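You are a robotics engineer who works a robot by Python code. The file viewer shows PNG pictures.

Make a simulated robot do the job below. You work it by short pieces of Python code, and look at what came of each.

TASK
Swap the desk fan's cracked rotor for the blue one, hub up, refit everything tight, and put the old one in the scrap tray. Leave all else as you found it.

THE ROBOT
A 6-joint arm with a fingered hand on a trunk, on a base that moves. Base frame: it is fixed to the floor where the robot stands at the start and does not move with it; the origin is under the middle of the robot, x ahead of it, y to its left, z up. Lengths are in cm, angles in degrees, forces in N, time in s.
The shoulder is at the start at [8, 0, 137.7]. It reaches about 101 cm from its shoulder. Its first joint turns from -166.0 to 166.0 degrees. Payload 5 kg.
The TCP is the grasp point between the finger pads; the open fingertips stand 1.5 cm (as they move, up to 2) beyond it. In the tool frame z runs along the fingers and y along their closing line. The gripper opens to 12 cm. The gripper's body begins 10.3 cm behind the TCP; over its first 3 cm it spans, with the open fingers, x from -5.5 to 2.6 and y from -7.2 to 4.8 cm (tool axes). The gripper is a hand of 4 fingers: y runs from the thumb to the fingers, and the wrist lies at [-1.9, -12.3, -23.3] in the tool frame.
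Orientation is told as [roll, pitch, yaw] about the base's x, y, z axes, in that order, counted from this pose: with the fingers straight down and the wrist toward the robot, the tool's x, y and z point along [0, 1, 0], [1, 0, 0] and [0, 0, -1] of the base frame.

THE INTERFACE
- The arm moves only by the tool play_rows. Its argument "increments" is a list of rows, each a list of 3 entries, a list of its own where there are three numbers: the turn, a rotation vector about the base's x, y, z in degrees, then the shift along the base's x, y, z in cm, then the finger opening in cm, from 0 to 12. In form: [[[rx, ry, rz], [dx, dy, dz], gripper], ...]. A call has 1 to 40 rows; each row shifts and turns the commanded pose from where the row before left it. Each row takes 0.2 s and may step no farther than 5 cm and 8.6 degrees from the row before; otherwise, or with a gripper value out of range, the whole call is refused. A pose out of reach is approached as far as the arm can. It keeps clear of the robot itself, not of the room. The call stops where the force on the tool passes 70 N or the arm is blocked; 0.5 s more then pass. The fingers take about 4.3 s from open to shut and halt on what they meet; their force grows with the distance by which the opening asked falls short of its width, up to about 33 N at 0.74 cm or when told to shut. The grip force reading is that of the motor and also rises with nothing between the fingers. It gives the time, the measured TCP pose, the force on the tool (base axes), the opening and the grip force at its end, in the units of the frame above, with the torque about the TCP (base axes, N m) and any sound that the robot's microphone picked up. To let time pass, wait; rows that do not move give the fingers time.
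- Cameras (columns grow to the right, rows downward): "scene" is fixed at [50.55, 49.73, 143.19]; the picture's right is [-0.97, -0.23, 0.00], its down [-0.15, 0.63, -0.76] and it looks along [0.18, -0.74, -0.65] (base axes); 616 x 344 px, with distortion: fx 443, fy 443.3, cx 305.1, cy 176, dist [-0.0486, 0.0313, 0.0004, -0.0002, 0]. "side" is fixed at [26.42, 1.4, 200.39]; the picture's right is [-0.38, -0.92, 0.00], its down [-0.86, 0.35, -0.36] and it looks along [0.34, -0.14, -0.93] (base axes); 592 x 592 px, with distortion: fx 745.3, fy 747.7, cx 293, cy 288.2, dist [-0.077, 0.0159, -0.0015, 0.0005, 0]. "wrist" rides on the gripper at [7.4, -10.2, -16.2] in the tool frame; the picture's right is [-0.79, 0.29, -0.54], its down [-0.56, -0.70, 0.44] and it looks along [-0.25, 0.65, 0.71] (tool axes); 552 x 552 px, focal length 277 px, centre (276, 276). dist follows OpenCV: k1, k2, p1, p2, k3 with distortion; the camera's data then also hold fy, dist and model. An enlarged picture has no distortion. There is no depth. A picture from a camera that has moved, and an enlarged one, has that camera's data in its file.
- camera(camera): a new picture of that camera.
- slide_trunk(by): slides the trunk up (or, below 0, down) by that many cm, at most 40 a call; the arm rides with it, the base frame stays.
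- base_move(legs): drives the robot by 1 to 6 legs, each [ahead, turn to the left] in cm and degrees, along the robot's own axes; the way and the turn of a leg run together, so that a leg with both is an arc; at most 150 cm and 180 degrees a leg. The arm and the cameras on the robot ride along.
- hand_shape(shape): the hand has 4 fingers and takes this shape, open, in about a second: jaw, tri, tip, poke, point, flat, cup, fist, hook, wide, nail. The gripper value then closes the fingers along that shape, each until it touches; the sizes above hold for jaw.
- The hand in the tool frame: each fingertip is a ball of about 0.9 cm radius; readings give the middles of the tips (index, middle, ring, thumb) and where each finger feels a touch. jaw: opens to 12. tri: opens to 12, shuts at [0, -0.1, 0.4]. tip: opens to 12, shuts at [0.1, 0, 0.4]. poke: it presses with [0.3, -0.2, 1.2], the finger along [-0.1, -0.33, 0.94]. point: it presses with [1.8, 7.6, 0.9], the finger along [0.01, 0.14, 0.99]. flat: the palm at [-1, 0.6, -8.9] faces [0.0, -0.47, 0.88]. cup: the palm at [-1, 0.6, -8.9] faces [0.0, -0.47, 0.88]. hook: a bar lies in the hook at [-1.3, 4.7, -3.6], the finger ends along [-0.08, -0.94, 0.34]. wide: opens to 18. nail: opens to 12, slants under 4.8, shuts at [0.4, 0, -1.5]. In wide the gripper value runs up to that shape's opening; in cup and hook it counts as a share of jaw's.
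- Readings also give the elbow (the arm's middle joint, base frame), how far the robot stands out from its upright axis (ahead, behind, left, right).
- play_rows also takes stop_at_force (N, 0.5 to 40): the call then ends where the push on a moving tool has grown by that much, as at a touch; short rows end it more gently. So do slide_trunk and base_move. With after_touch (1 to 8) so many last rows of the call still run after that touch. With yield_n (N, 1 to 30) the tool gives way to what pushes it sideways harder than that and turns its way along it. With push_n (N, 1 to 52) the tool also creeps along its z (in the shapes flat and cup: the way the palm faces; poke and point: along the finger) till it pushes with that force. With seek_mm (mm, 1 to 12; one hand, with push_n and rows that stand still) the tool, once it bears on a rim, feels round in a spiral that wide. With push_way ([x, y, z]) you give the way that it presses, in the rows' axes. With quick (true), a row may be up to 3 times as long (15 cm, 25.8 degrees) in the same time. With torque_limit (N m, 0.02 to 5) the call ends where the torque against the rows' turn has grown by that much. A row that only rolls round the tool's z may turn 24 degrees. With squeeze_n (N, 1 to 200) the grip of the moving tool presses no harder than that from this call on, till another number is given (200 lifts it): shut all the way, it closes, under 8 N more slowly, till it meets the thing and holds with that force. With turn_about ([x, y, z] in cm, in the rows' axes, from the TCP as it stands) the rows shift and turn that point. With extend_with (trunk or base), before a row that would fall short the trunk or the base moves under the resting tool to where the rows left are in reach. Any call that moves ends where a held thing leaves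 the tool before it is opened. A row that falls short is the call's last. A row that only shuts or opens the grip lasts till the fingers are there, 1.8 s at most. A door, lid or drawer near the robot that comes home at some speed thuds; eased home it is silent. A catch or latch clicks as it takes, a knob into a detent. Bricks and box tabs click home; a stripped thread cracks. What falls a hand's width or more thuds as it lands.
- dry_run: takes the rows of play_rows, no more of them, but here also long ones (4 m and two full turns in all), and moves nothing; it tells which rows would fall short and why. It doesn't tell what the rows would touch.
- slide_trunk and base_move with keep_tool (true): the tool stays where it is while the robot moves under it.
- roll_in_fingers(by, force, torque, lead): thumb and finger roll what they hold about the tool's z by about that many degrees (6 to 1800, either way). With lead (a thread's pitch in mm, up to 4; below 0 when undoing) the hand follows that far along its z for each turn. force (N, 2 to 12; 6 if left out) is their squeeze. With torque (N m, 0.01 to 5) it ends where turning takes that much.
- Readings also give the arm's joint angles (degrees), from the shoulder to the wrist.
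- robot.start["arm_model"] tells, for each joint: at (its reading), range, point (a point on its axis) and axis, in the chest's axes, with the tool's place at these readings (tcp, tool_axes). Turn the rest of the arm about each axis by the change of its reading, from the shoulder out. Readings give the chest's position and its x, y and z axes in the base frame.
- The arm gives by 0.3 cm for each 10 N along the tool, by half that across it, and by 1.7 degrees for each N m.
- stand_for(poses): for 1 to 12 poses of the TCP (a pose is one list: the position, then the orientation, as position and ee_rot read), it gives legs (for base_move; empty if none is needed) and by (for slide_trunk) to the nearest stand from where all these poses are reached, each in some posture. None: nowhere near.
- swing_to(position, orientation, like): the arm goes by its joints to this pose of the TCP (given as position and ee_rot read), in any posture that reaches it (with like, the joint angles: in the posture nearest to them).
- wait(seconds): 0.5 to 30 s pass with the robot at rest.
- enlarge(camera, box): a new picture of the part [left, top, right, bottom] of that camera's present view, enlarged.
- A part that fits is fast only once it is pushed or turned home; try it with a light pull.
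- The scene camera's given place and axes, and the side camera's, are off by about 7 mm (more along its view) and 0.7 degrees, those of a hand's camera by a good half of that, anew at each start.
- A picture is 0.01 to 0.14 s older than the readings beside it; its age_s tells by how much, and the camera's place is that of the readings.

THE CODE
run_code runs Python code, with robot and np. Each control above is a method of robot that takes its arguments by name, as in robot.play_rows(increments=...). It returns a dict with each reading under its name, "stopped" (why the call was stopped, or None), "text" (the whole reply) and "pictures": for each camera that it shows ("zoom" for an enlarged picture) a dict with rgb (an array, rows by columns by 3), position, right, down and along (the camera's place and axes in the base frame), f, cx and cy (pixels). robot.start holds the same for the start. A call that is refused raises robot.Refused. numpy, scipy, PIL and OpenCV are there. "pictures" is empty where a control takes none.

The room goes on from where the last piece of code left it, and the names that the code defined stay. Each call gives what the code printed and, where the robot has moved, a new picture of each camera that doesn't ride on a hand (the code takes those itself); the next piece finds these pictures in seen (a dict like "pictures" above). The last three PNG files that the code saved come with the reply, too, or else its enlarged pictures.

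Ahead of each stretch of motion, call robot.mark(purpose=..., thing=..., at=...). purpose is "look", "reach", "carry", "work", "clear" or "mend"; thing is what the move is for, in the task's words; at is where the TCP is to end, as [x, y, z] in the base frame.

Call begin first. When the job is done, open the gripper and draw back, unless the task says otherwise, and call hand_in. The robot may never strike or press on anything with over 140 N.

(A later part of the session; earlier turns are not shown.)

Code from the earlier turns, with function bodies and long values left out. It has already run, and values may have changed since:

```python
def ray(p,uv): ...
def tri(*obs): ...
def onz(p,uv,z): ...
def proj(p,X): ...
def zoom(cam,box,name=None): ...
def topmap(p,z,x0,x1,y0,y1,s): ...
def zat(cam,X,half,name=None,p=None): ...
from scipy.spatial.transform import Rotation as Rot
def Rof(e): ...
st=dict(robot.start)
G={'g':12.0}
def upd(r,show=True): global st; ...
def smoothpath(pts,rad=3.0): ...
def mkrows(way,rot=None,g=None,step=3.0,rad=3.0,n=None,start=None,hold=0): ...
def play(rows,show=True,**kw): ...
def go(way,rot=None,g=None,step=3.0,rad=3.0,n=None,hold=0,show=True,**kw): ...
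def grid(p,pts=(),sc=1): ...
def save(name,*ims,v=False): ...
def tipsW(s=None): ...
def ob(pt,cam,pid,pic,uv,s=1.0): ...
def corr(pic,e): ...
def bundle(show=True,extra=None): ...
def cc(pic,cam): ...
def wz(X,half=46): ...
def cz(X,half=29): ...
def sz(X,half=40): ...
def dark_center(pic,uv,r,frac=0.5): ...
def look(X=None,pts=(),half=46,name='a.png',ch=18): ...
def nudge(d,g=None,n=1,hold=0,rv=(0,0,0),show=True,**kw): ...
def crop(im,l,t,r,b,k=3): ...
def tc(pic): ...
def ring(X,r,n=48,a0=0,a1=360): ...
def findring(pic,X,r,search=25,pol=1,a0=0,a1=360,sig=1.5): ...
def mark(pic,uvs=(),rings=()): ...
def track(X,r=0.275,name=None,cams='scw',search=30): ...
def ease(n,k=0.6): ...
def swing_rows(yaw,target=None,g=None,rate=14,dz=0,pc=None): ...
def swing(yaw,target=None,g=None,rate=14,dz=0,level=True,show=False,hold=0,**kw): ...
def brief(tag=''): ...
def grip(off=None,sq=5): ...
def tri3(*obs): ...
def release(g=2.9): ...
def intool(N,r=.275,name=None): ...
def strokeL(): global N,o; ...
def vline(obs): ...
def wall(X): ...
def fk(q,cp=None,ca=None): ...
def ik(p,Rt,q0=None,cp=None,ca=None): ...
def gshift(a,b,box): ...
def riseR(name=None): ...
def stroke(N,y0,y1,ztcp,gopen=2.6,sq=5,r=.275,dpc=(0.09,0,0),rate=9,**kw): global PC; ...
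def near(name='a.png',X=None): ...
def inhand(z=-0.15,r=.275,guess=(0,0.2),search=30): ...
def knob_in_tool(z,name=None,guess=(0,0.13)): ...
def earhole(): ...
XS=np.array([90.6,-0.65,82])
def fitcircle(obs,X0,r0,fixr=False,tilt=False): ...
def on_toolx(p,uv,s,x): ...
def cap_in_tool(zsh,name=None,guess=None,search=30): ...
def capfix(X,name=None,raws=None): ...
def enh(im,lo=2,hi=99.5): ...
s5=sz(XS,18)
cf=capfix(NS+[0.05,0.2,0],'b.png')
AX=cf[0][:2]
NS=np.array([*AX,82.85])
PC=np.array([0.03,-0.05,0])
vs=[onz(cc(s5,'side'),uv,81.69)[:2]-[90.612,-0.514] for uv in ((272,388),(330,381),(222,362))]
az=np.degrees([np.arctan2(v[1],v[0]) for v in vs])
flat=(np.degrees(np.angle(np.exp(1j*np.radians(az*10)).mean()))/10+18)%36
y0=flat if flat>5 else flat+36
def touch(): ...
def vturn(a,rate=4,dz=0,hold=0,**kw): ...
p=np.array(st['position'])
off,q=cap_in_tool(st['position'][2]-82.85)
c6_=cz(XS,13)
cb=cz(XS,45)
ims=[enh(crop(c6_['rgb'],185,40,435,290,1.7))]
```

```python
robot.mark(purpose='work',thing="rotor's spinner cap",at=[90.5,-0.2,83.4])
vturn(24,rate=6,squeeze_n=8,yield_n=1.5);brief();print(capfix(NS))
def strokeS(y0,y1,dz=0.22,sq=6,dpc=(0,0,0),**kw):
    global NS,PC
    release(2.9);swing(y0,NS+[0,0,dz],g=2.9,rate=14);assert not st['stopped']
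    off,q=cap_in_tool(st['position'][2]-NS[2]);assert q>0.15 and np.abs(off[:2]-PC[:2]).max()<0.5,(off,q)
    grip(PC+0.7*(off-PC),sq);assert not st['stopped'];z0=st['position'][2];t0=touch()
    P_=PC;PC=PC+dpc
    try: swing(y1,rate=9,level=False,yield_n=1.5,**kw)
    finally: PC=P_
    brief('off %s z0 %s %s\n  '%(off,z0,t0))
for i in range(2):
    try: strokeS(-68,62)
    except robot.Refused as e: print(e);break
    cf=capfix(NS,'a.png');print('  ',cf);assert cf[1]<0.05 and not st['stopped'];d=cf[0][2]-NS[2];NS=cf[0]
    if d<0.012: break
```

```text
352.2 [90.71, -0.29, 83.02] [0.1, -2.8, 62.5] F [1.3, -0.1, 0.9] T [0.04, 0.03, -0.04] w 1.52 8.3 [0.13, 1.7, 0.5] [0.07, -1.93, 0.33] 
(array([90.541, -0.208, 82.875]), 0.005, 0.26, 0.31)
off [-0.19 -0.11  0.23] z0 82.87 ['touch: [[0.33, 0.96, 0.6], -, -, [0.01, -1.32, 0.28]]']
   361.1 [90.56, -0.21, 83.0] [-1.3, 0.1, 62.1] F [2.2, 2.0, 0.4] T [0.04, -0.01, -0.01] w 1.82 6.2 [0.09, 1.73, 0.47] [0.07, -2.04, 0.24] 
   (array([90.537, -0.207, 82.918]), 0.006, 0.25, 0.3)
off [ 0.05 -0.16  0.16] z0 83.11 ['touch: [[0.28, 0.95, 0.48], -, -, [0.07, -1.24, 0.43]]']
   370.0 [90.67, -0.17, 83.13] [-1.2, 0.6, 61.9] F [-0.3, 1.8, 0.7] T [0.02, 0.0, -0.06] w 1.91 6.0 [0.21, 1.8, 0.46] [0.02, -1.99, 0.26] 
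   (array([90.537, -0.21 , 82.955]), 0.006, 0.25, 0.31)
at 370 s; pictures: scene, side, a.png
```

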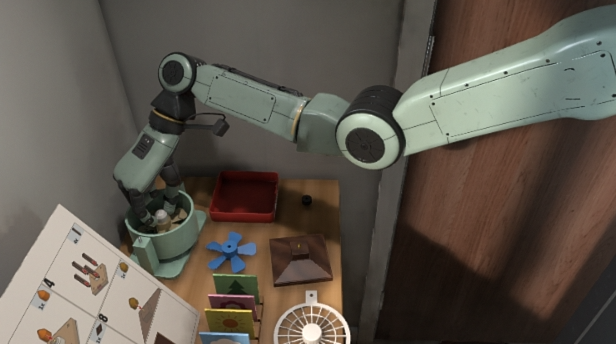

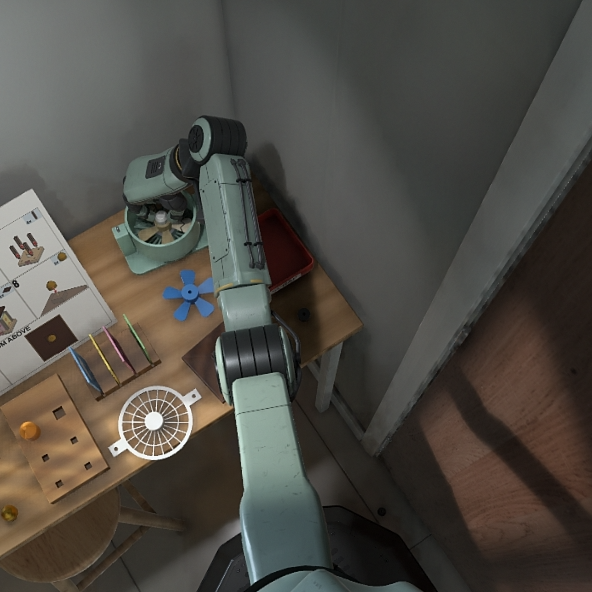

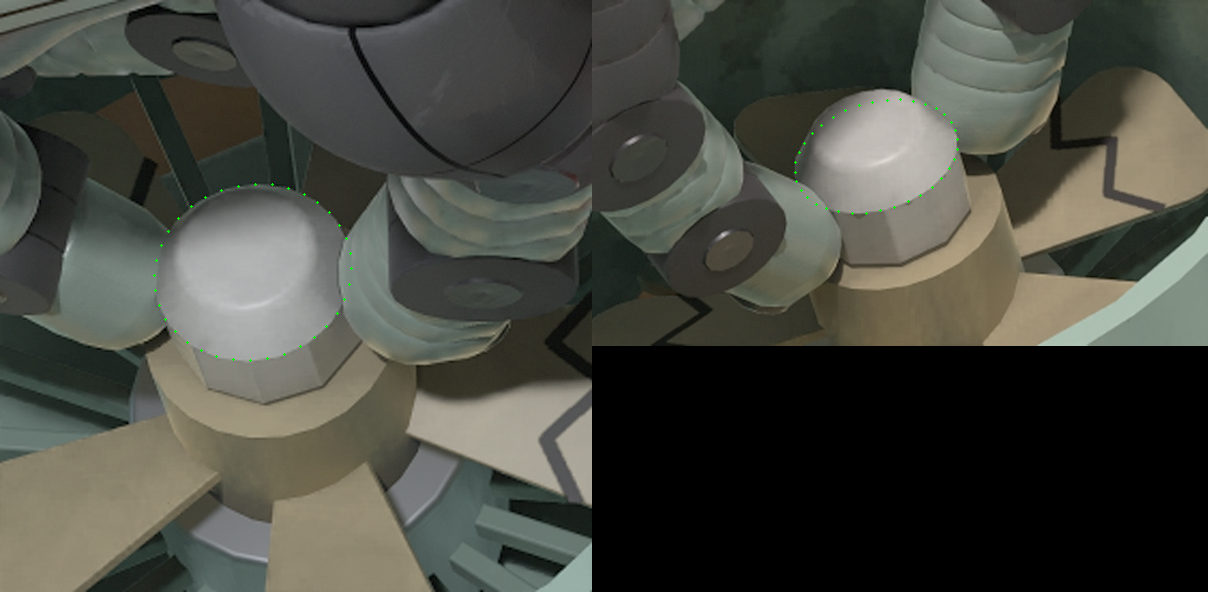

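```python
for i in range(7):
    strokeS(-68,62,dz=0.12,sq=5)
    cf=capfix(NS,'a.png');d=cf[0][2]-NS[2];print('  ',cf,round(d,3));assert cf[1]<0.05 and not st['stopped'];NS=cf[0]
    if d<0.022 or d>0.055: break
```

```text
off [-0.13 -0.24  0.17] z0 83.21 ['touch: [[0.12, 1.15, 0.43], -, -, [0.12, -1.24, 0.38]]']
   378.6 [90.57, -0.06, 83.13] [-1.7, 0.4, 61.6] F [0.2, 2.8, 1.6] T [0.04, 0.01, -0.02] w 1.46 4.5 [0.12, 1.73, 0.63] [0.05, -2.07, 0.27] 
   (array([90.543, -0.209, 82.98 ]), 0.007, 0.26, 0.29) 0.025
off [-0.07  0.09  0.35] z0 83.19 ['touch: [[0.1, 0.81, 0.48], -, -, [0.19, -1.32, 0.23]]']
   387.0 [90.83, -0.23, 83.29] [-1.4, 0.5, 61.8] F [1.3, 2.5, 0.1] T [0.05, 0.01, -0.02] w 1.73 4.6 [0.21, 1.61, 0.5] [0.06, -1.97, 0.4] 
   (array([90.536, -0.21 , 83.022]), 0.005, 0.27, 0.31) 0.042
off [-0.06 -0.07 -0.02] z0 82.99 ['touch: [[0.16, 1.0, 0.47], -, -, [-0.01, -1.2, 0.15]]']
   396.2 [90.56, -0.1, 83.16] [-1.3, 0.2, 62.2] F [-0.1, 0.6, 0.4] T [0.05, -0.05, -0.03] w 1.89 4.7 [0.21, 1.62, 0.53] [-0.08, -1.94, 0.3] 
   (array([90.533, -0.205, 83.065]), 0.004, 0.26, 0.27) 0.043
off [-0.08 -0.07  0.06] z0 83.1 ['touch: [[0.31, 0.84, 0.49], -, -, [0.01, -1.31, 0.14]]']
   405.4 [90.74, -0.16, 83.23] [-1.0, 0.4, 62.2] F [0.8, 2.1, 0.2] T [0.02, -0.04, -0.03] w 1.48 4.6 [0.2, 1.6, 0.48] [0.01, -1.98, 0.41] 
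   (array([90.539, -0.209, 83.091]), 0.007, 0.26, 0.33) 0.026
off [-0.05 -0.07  0.34] z0 83.4 ['touch: [[0.26, 0.99, 0.38], -, -, [-0.02, -1.27, 0.25]]']
   414.3 [90.6, -0.24, 83.34] [-1.9, 0.7, 62.3] F [2.3, 1.8, 1.5] T [-0.01, -0.01, 0.0] w 1.95 5.1 [0.16, 1.86, 0.51] [-0.04, -1.87, 0.32] 
   (array([90.54 , -0.213, 83.12 ]), 0.007, 0.26, 0.3) 0.029
off [-0.12 -0.05  0.13] z0 83.24 ['touch: [[0.32, 1.07, 0.47], -, -, [0.0, -1.14, 0.23]]']
   422.7 [90.59, -0.22, 83.27] [-1.4, 0.5, 62.0] F [0.6, 1.4, 0.3] T [0.02, 0.02, 0.04] w 2.15 5.6 [0.16, 1.73, 0.57] [0.01, -1.98, 0.28] 
   (array([90.516, -0.228, 83.231]), 0.002, 0.26, 0.28) 0.111
at 423 s; pictures: scene, side, a.png
```

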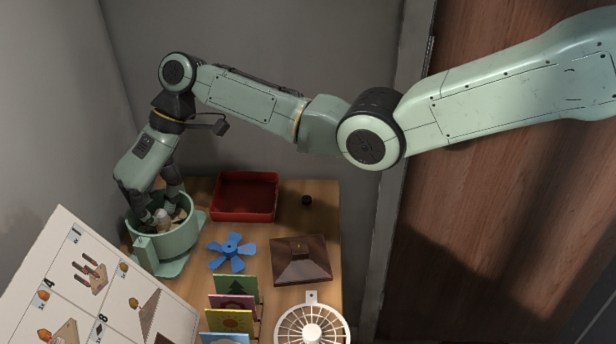

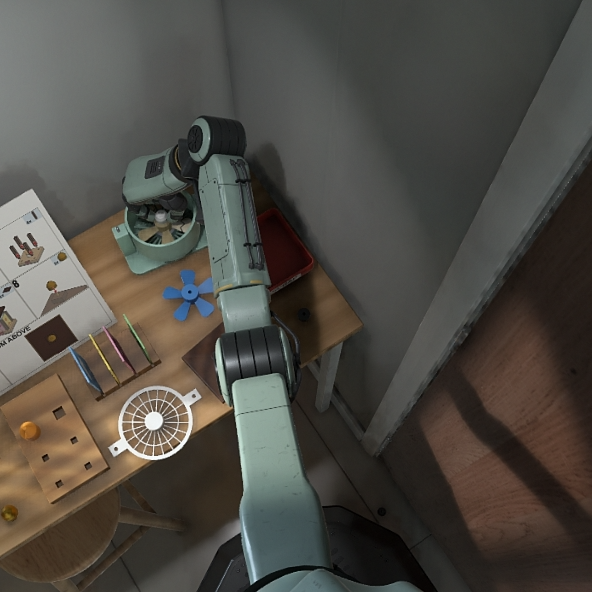

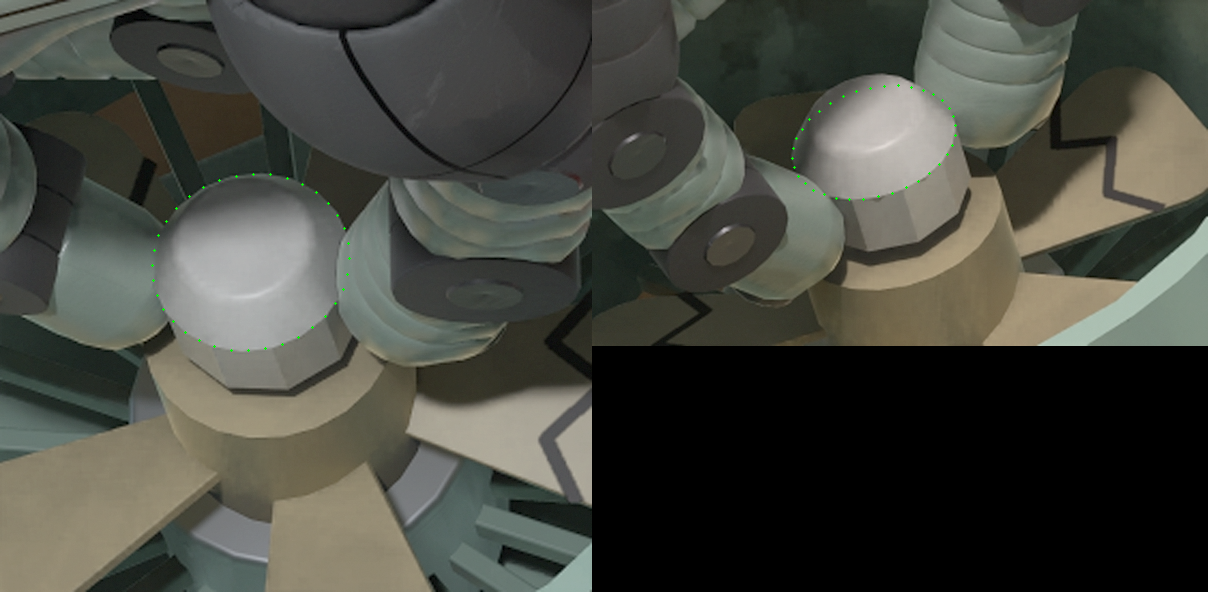

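```python
AX=np.array([90.538,-0.209]);NS=np.array([*AX,83.15])
robot.mark(purpose='reach',thing="rotor's spinner cap",at=[90.5,-0.2,83.3])
release(2.9);print(capfix(NS))
go([np.array(st['position'])+[0,0,4.2]],rot=[0,0,62],step=2,show=False);brief()
upd(robot.hand_shape(shape='tri'),False);PC=np.array([0.0,0.13,0])
XL=np.array([90.2,7.55,84.6]);stL_s=sz(XL,18);stL_c=cz(XL,12);stL_w=wz(XL)
swing(35,[*AX,87.0],g=2.6,rate=2.2,hold=1);brief()
cf=capfix(NS);print(cf)
print(cap_in_tool(st['position'][2]-NS[2],'a.png'));save('b.png',grid(stL_s),grid(stL_c),grid(stL_w))
```

```text
(array([90.526, -0.245, 83.156]), 0.004, 0.32, 0.38)
 425.2 [90.53, -0.2, 87.47] [0.0, 0.2, 62.4] F [0.1, 0.4, 0.2] T [-0.03, -0.01, 0.01] w 2.63 0.1 [0.08, 2.26, 0.49] [0.04, -2.48, 0.48] 
 429.1 [90.37, -0.14, 86.83] [0.4, -0.2, 34.7] F [0.0, 0.4, 0.3] T [0.05, -0.03, -0.04] w 2.73 0.1 [1.09, 2.27, 0.49] [0.01, -2.34, 0.35] 
(array([90.522, -0.236, 83.168]), 0.0, 0.17, 0.38)
(array([-0.1 ,  0.15,  3.68]), 0.41)
at 429 s; pictures: scene, side, a.png, b.png
```

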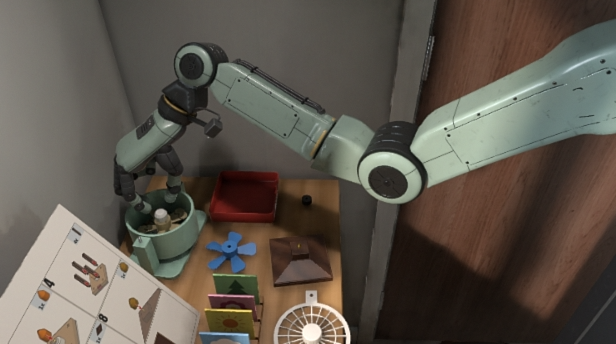

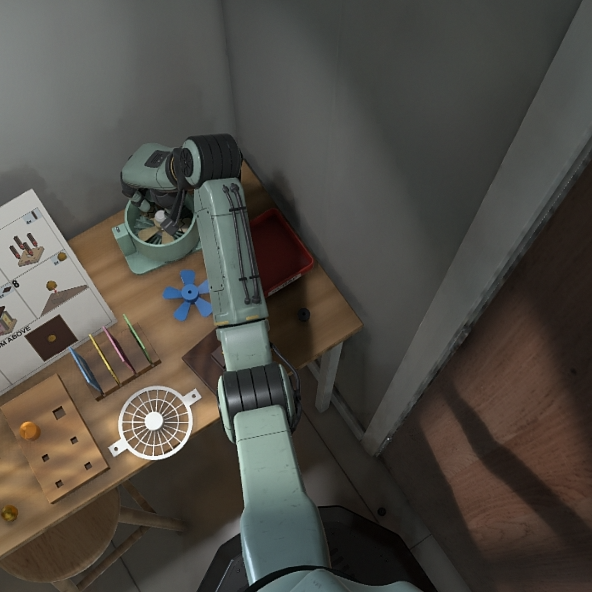

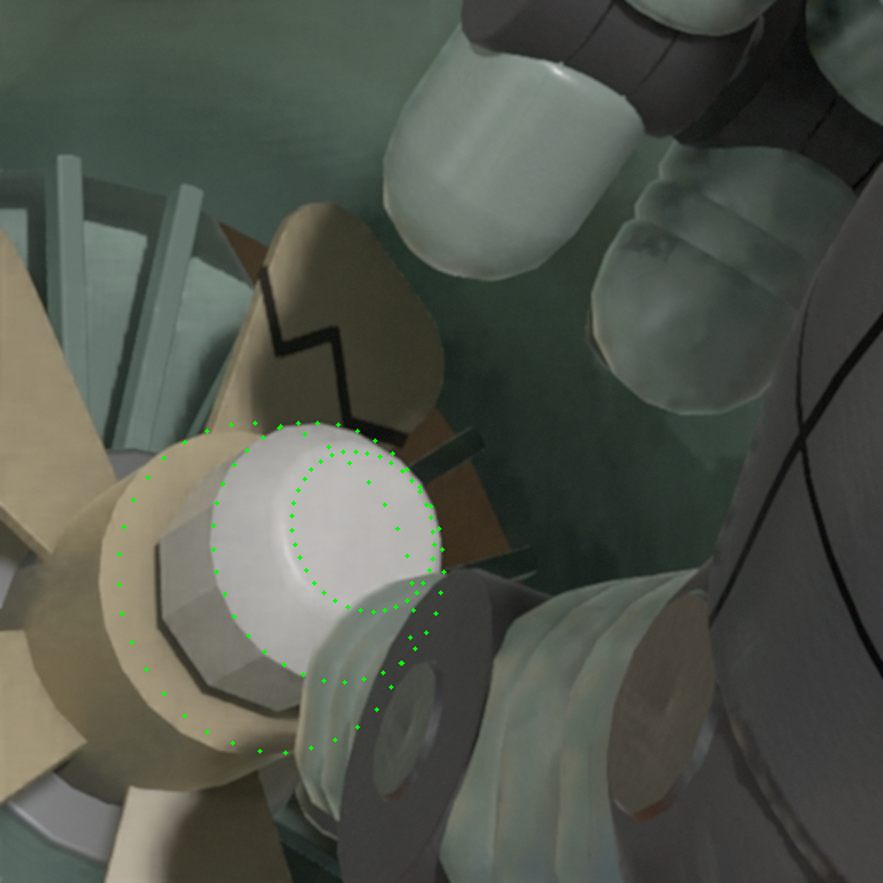

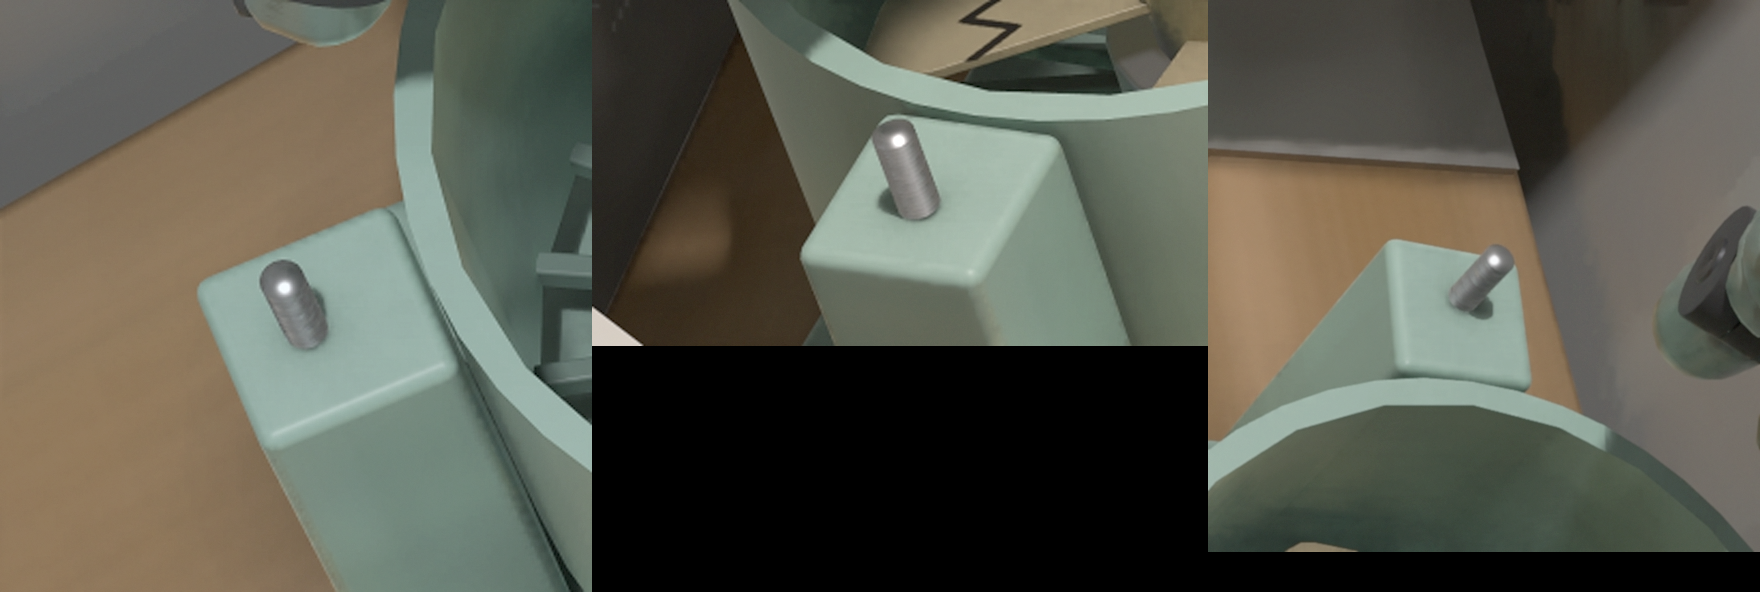

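```python
SL,e=tri3((cc(stL_s,'side'),(283,279)),(cc(stL_c,'scene'),(302,134)));SLb,e2=tri3((cc(stL_s,'side'),(305,330)),(cc(stL_c,'scene'),(327,205)));print(SL,e,SLb,e2)
p=np.array(st['position']);d=Rof(st['ee_rot'])@[-0.08,0.0,0]
go([[p[0]+d[0],p[1]+d[1],83.25]],rot=[0,0,35],step=1.5,show=False);brief()
off,q=cap_in_tool(st['position'][2]-NS[2]);print(off,q);assert q>.15
grip(PC+0.8*(off-PC),3.5);nudge([0,0,0],n=1,show=False);brief();print(touch());print(cap_in_tool(0.1));near()
robot.mark(purpose='carry',thing="rotor's spinner cap",at=[*SL[:2].round(1),85.3])
nudge([0,0,0.5],n=2,show=False,stop_at_force=3);brief();print(touch());print(cap_in_tool(0.1,'b.png'))
```

```text
[90.0991925   7.55024297 85.24449897] 0.0001031304594049098 [90.08926124  7.58372998 83.97082422] 0.005933624858246372
 430.4 [90.51, -0.11, 83.53] [-0.1, -0.1, 34.7] F [0.2, 0.3, 0.4] T [0.0, 0.01, -0.01] w 2.73 0.1 [1.09, 2.27, 0.49] [0.01, -2.34, 0.35] 
[-0.05  0.09  0.38] 0.42
 432.2 [90.58, -0.27, 83.58] [0.0, 0.1, 35.4] F [0.2, 0.06, -0.07] T [0.0, 0.03, -0.01] w 1.65 3.0 [1.17, 1.68, 0.64] [0.11, -1.98, 0.32] 
['touch: [[0.8, 1.04, 0.59], [-0.58, 0.79, 0.19], -, [0.11, -1.07, 0.21]]']
(array([ 0.16, -0.05,  0.1 ]), 0.28)
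 433.1 [90.52, -0.2, 84.01] [0.0, 0.1, 35.4] F [0.3, 0.6, -1.1] T [0.01, 0.01, 0.03] w 1.6 3.0 [1.17, 1.68, 0.64] [0.11, -1.98, 0.32] 
['touch: [[0.81, 0.99, 0.47], [-0.66, 0.78, 0.35], -, [0.08, -0.98, 0.18]]']
(array([ 0.21, -0.04,  0.1 ]), 0.28)
at 433 s; pictures: scene, side, a.png, b.png
```

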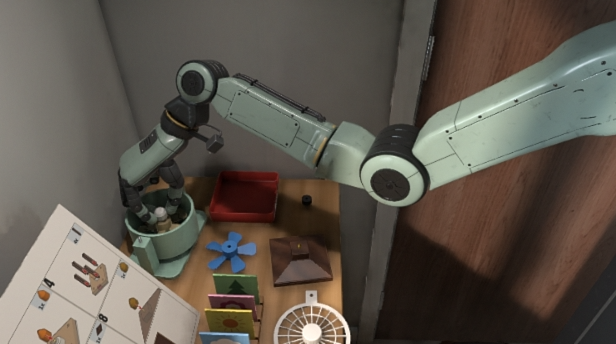

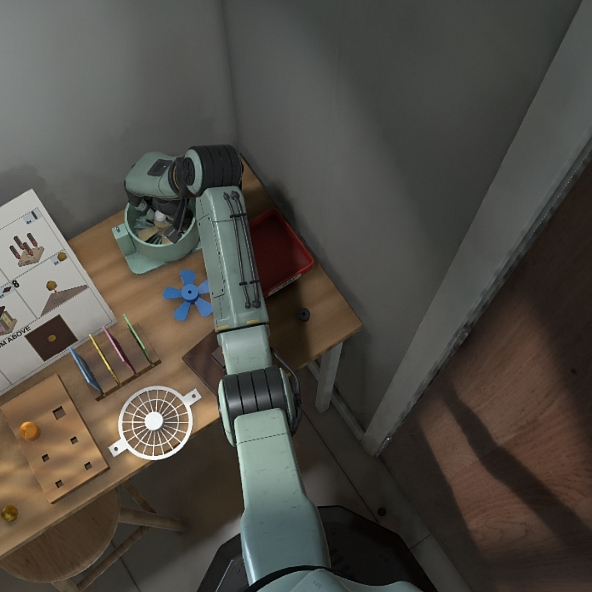

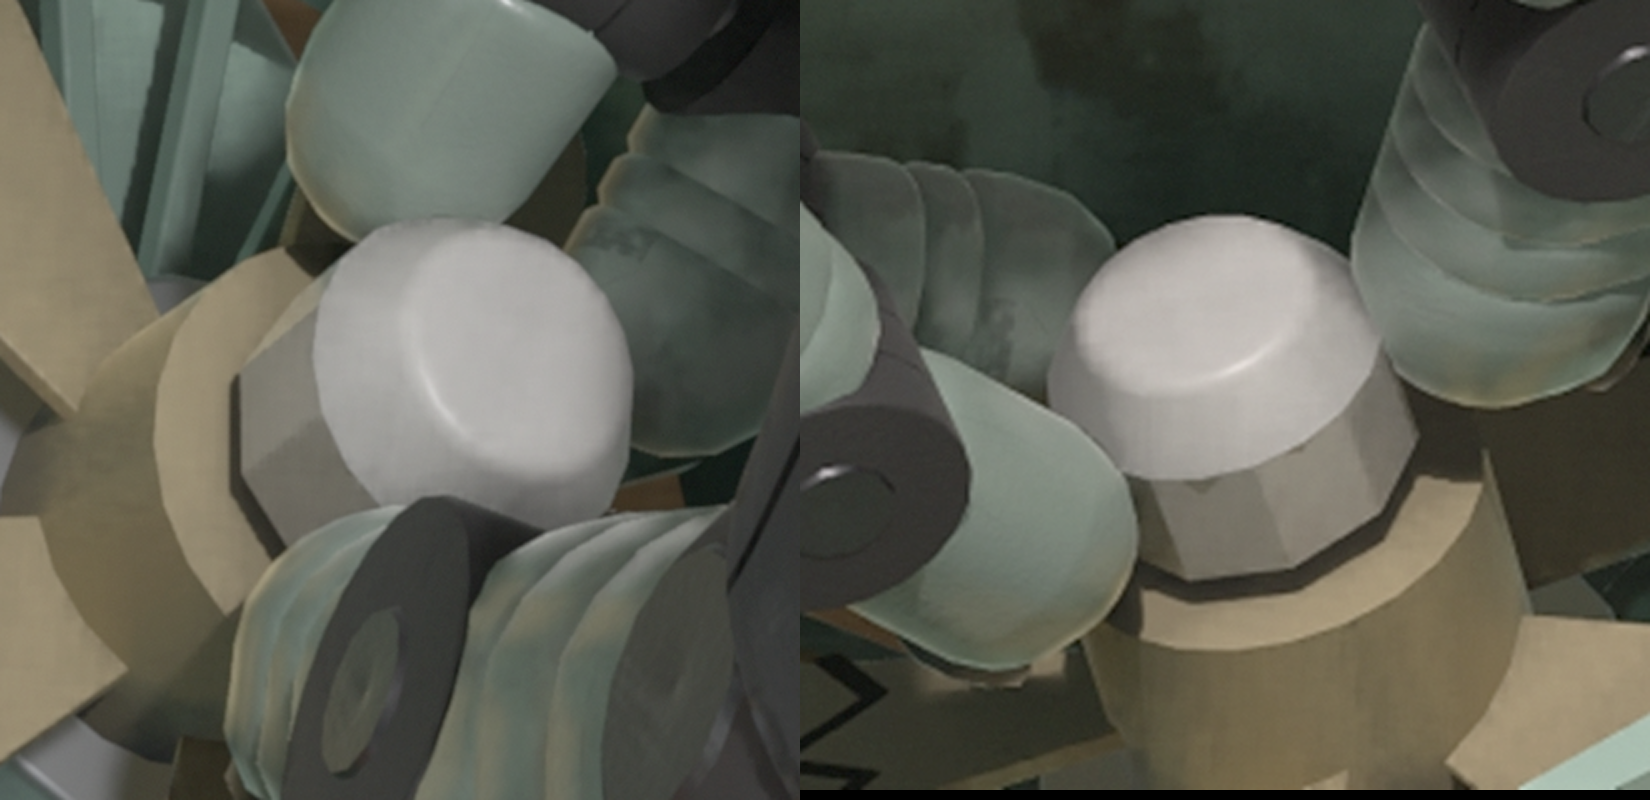

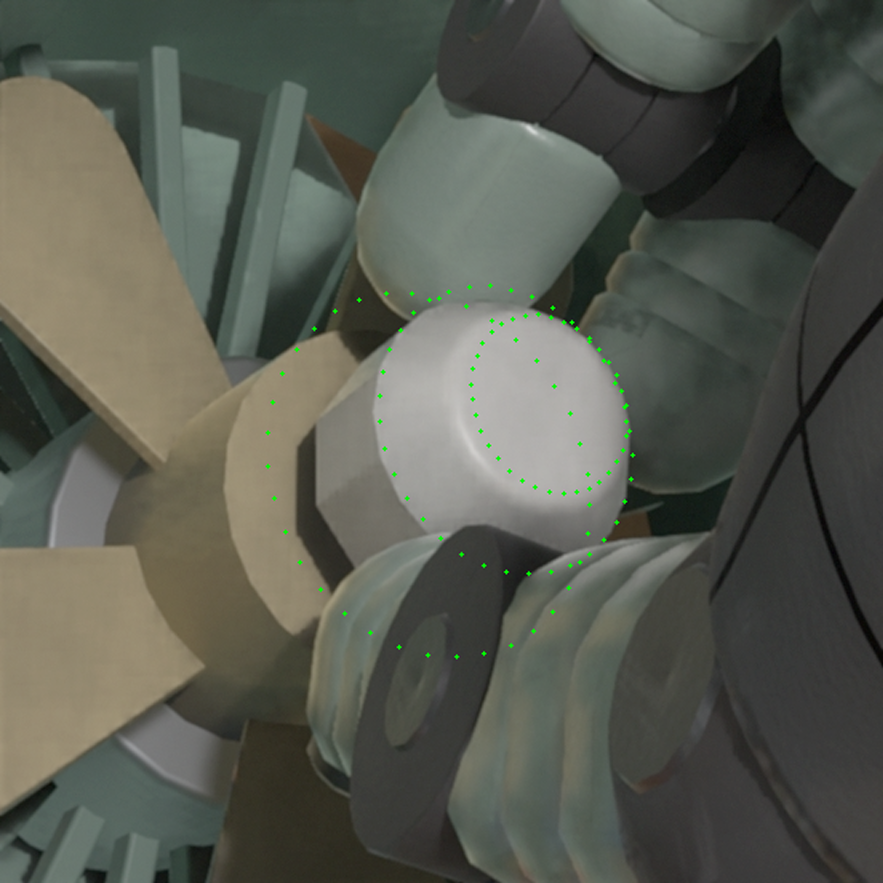

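```python
EST={'p':np.array(st['position'],float),'R':Rof(st['ee_rot'])}
def resync(): EST['p']=np.array(st['position'],float);EST['R']=Rof(st['ee_rot'])
def play(rows,show=True,**kw):
    p=EST['p'].copy();Rm=EST['R'].copy();ab=np.array(kw.get('turn_about',[0,0,0]),float)
    for rv,d,g in rows:
        Q=Rot.from_rotvec(rv,degrees=True).as_matrix();p=p+ab-Q@ab+d;ab=Q@ab;Rm=Q@Rm
    r=robot.play_rows(increments=rows,**kw);G['g']=rows[-1][2];upd(r,show)
    m=np.array(r['position']);k=0.3
    if r['stopped'] or 'yield_n' in kw or 'push_n' in kw or np.linalg.norm(m-p)>0.6: k=1
    EST['p']=p+k*(m-p);EST['R']=Rot.from_rotvec(k*Rot.from_matrix(Rof(r['ee_rot'])@Rm.T).as_rotvec()).as_matrix()@Rm
    return r
def mkrows(way,rot=None,g=None,step=3.0,rad=3.0,n=None,start=None,hold=0,r0=0,r1=0):
    p0=EST['p'] if start is None else np.array(start,float)
    P=smoothpath([p0]+list(way),rad);s=np.r_[0,np.cumsum(np.linalg.norm(np.diff(P,axis=0),axis=1))]
    Rt=None if rot is None else (np.array(rot) if np.ndim(rot)==2 else Rof(rot))
    rv=np.zeros(3) if rot is None else Rot.from_matrix(Rt@EST['R'].T).as_rotvec(degrees=True)
    if n is None: n=int(max(2,np.ceil(1.35*s[-1]/step),np.ceil(1.35*np.linalg.norm(rv)/7)+r0+r1))
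    t=np.linspace(0,1,n+1);e=0.3*t+0.7*(3*t*t-2*t**3)
    Q=np.stack([np.interp(e*s[-1],s,P[:,k]) for k in range(3)],1)
    er=np.r_[np.zeros(r0),ease(n-r0-r1,.7),np.zeros(r1)]
    if g is None: g=G['g']
    rows=[[(rv*er[i]).tolist(),(Q[i+1]-Q[i]).tolist(),float(g if i>=r0 else G['g'])] for i in range(n)]
    return rows+[[[0,0,0],[0,0,0],float(g)]]*hold
def go(way,rot=None,g=None,step=3.0,rad=3.0,n=None,hold=0,show=False,r0=0,r1=0,**kw):
    return play(mkrows(way,rot,g,step,rad,n,hold=hold,r0=r0,r1=r1),show,**kw)
robot.mark(purpose='mend',thing="rotor's spinner cap",at=[90.5,-0.2,83.2])
nudge([0,0,-0.45],n=2,show=False);release(2.3)
nudge([0,0,-0.42],n=2,show=False);brief()
off,q=cap_in_tool(st['position'][2]-NS[2]);print(off,q);assert q>.15
grip(PC+0.7*(off-PC),3.5);nudge([0,0,0],n=1,show=False);brief();print(touch());print(cap_in_tool(0.0));near()
robot.mark(purpose='carry',thing="rotor's spinner cap",at=[*SL[:2].round(1),85.3])
nudge([0,0,0.6],n=2,show=False,stop_at_force=3);brief();print(touch());print(cap_in_tool(0.0,'b.png'))
```

```text
435.9 [90.41, -0.17, 83.06] [0.0, 0.1, 35.4] F [-0.3, 0.3, -0.4] T [0.01, 0.01, 0.02] w 2.41 0.2 [1.02, 2.11, 0.44] [-0.01, -2.22, 0.29] 
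[ 0.07  0.13 -0.09] 0.35
 437.4 [90.54, -0.35, 83.08] [-0.1, 0.0, 35.3] F [1.68, 0.36, -0.37] T [0.03, -0.02, -0.03] w 1.53 3.1 [1.2, 1.86, 0.44] [0.01, -1.74, 0.22] 
['touch: [[0.79, 1.12, 0.58], [-0.55, 1.31, 1.36], -, [0.09, -0.93, 0.32]]']
(array([0.04, 0.22, 0.  ]), 0.3)
 438.5 [90.5, -0.33, 83.28] [-0.1, 0.0, 35.4] F [2.5, 0.0, 0.1] T [0.05, -0.02, 0.04] w 1.53 4.0 [1.19, 1.7, 0.48] [0.02, -1.76, 0.29] stopped in row 2: the force on the tool changed by as much as was asked; the commanded pose now lies on the row's line, as far along as the tool got
['touch: [[0.81, 1.17, 0.54], [-0.5, 1.2, 1.26], -, [0.06, -0.92, 0.18]]']
(array([0.04, 0.17, 0.  ]), 0.28)
at 439 s; pictures: scene, side, a.png, b.png
```

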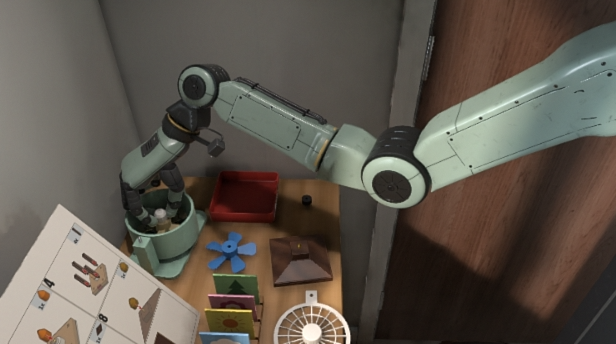

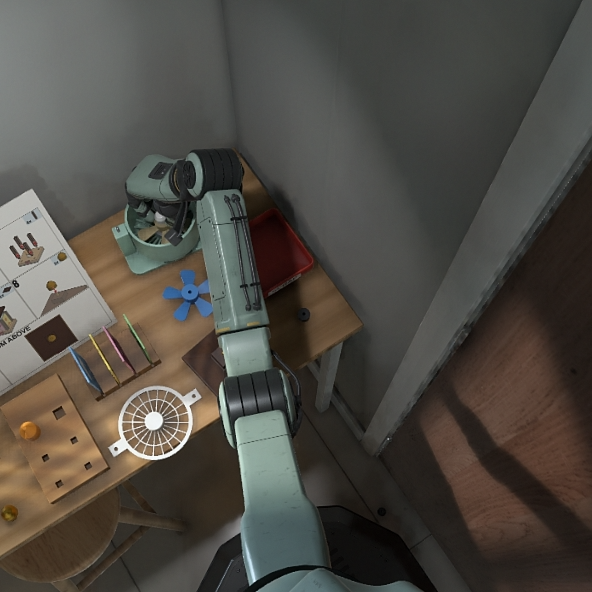

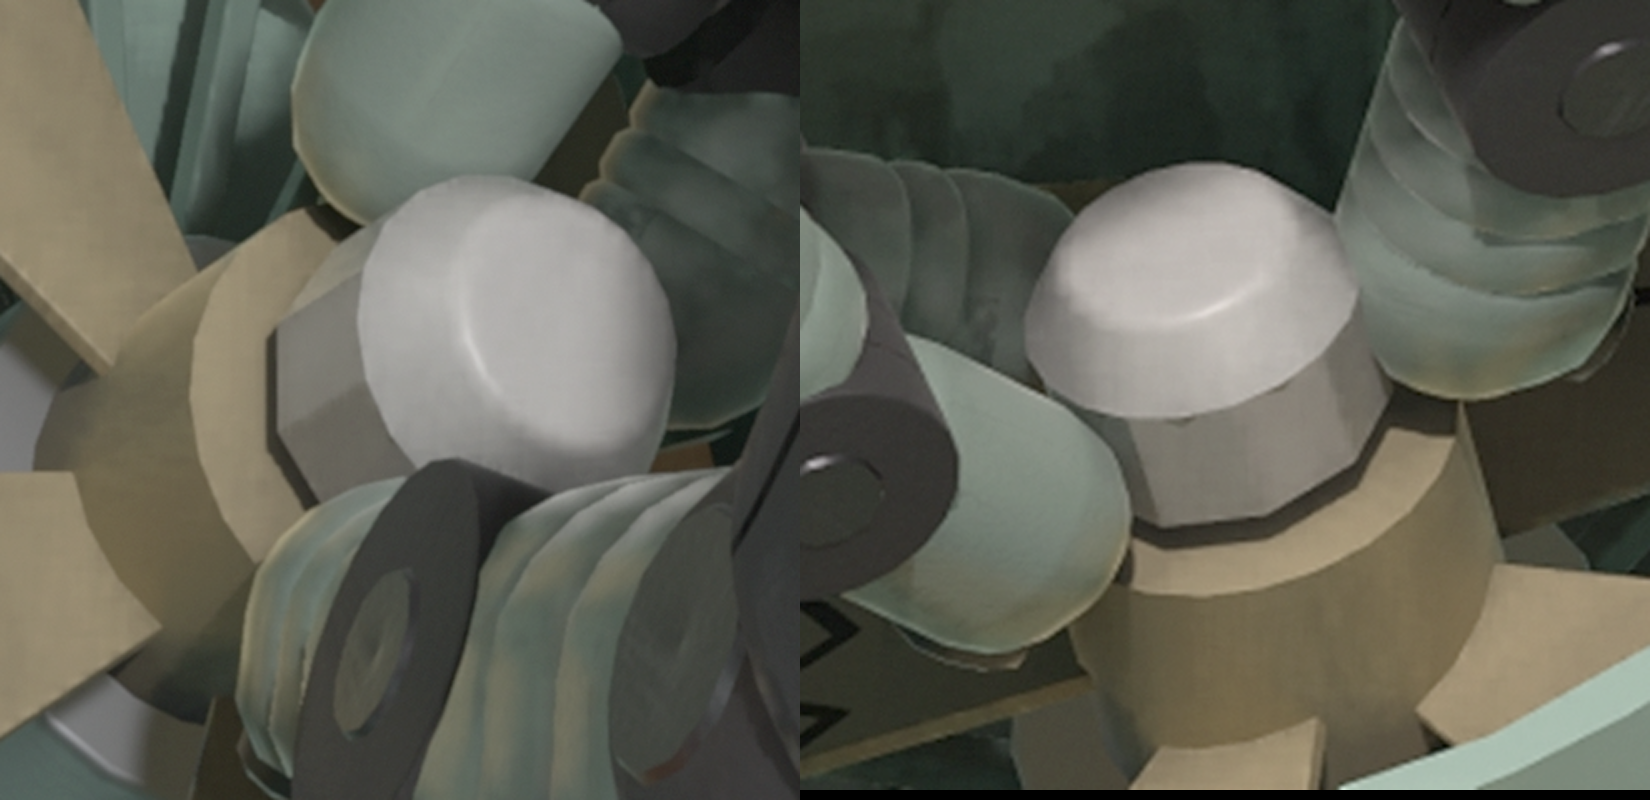

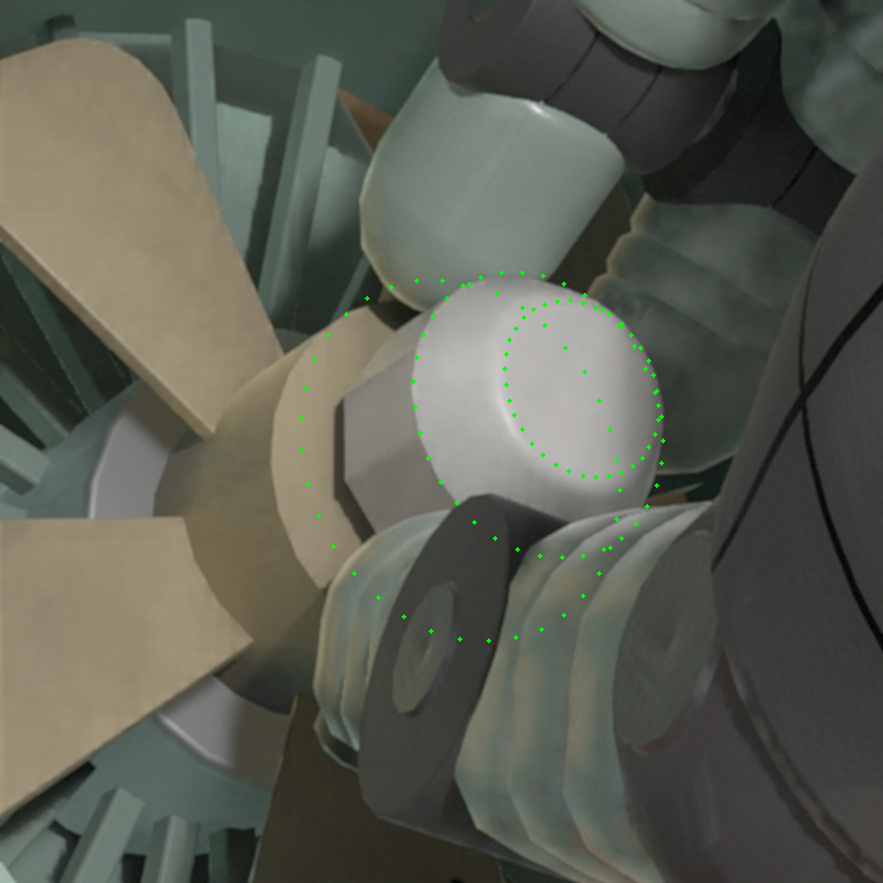

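```python
play([[[0,0,0],[0.15,0.02,0.1],0.0],[[0,0,0],[0,0,0.2],0.0],[[0,0,0],[0,0,0.2],0.0]],False,stop_at_force=5);brief();print(touch());print(cap_in_tool(0.0,'b.png'));near()
```

```text
439.4 [90.5, -0.31, 83.77] [-0.1, 0.0, 35.4] F [-0.2, -0.8, -0.1] T [-0.01, -0.01, 0.01] w 1.47 3.5 [1.19, 1.7, 0.48] [0.02, -1.76, 0.29] 
['touch: [[0.68, 1.1, 0.49], [-0.58, 0.86, 0.38], -, [0.12, -0.96, 0.19]]']
(array([0.07, 0.11, 0.  ]), 0.29)
at 439 s; pictures: scene, side, b.png, a.png
```

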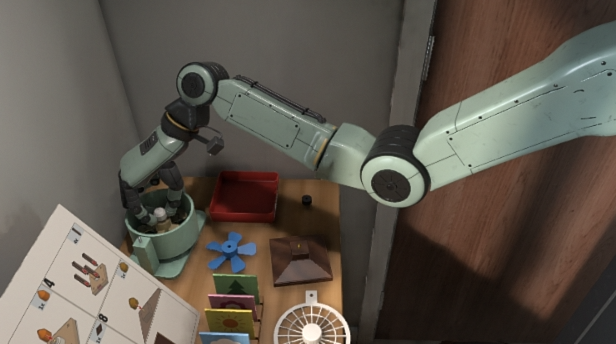

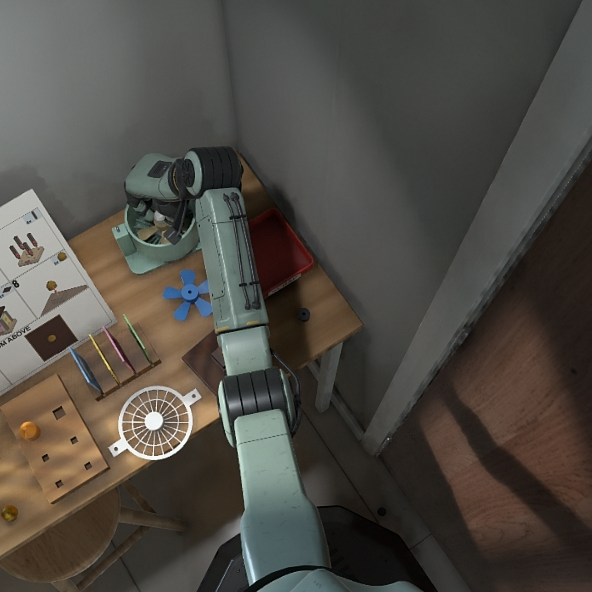

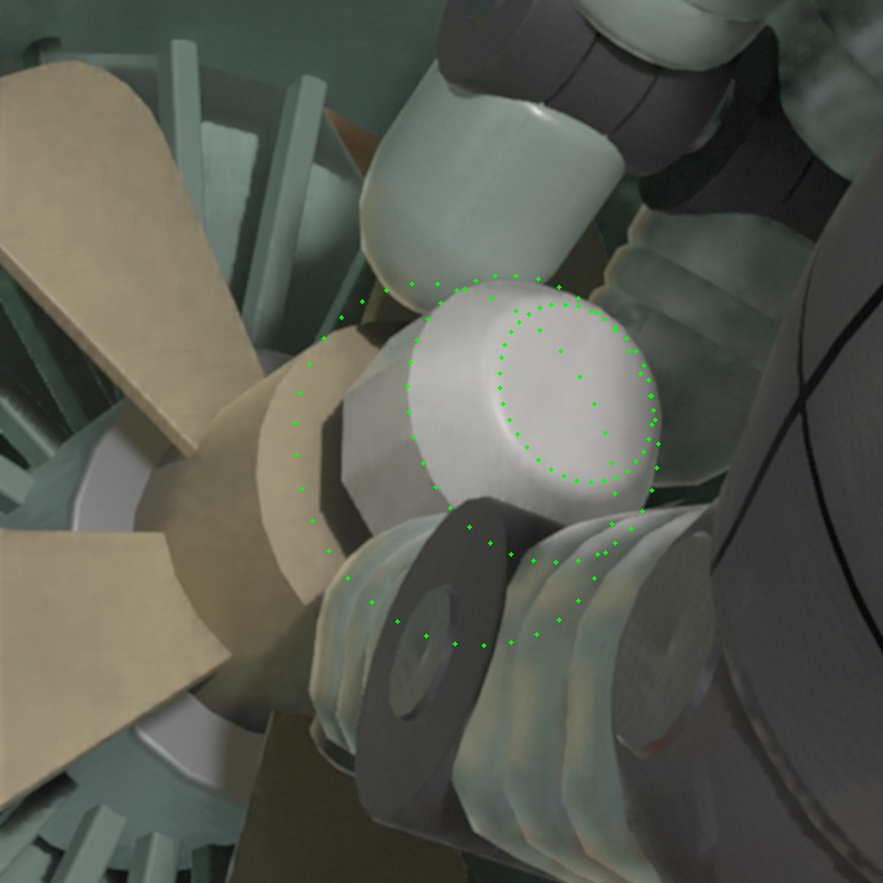

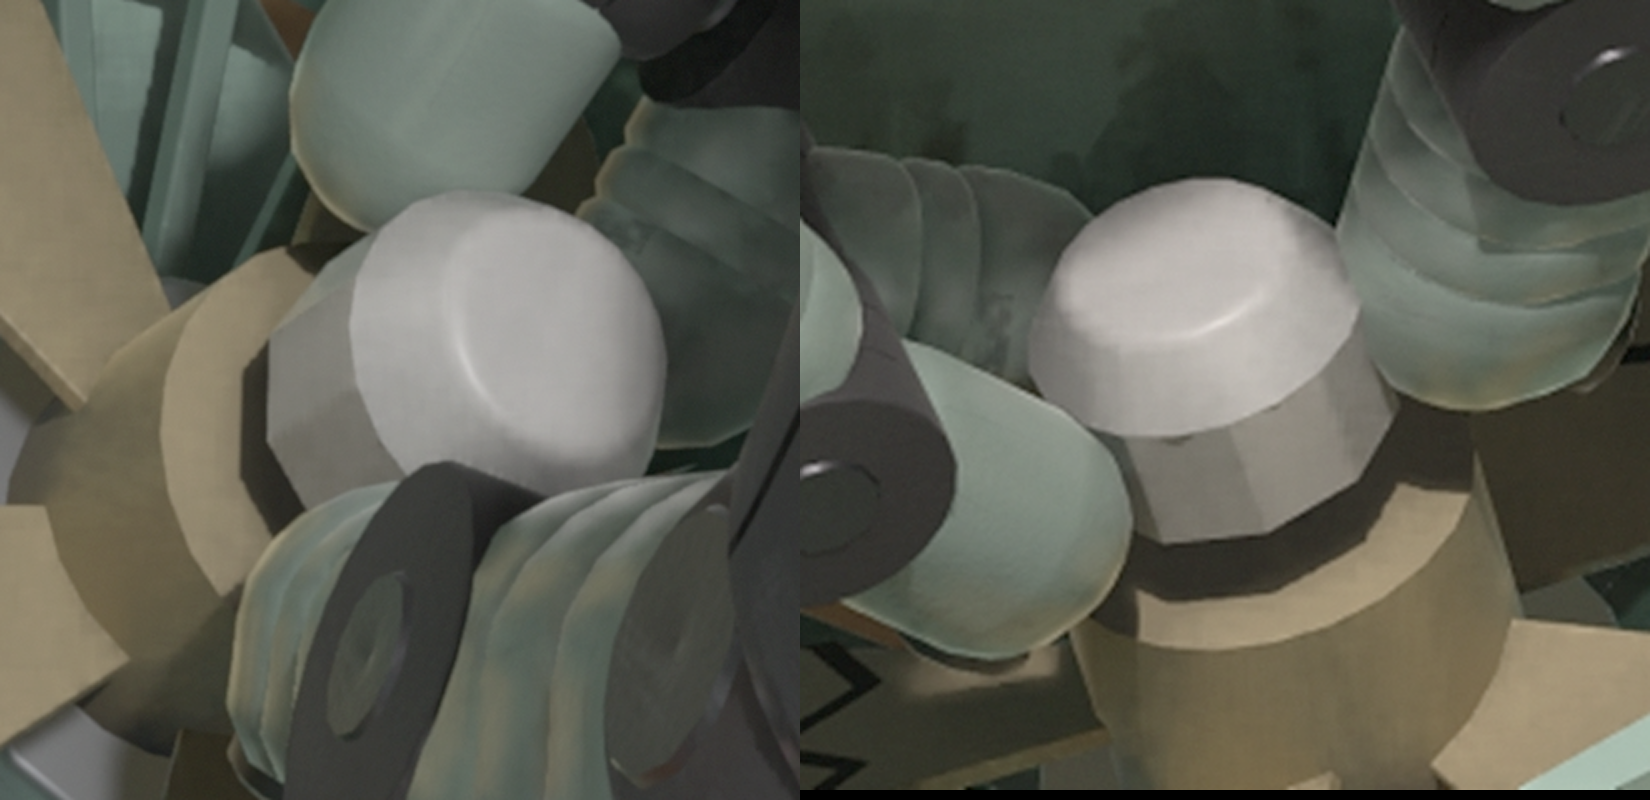

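```python
p=EST['p'].copy();tg=SL-Rof([0,0,55])@np.array([0.03,0.17,0])
go([[p[0],p[1],87.4],[tg[0],tg[1],87.4],[tg[0],tg[1],86.95]],rot=[0,0,55],step=1.5,rad=[1.2,0.4],r0=3);brief();print(touch())
def capw(X,name=None):
    return capfix(X,name,raws=(sz(X-[0,0,.8],18),cz(X-[0,0,.8],13)))
X=np.array([SL[0],SL[1],EST['p'][2]-0.1]);cf=capw(X,'a.png');print(cf,SL)
print(cap_in_tool(0.08,'b.png'))
```

```text
441.9 [90.15, 7.36, 86.97] [-0.1, -0.1, 54.4] F [-0.1, 0.9, -0.3] T [0.01, -0.02, 0.02] w 1.49 3.5 [1.19, 1.7, 0.48] [0.02, -1.76, 0.29] 
['touch: [[0.73, 1.08, 0.56], [-0.63, 0.91, 0.46], -, [0.02, -1.04, 0.14]]']
(array([90.102,  7.534, 87.004]), 0.013, 0.22, 0.19) [90.0991925   7.55024297 85.24449897]
(array([0.01, 0.21, 0.08]), 0.23)
at 442 s; pictures: scene, side, a.png, b.png
```

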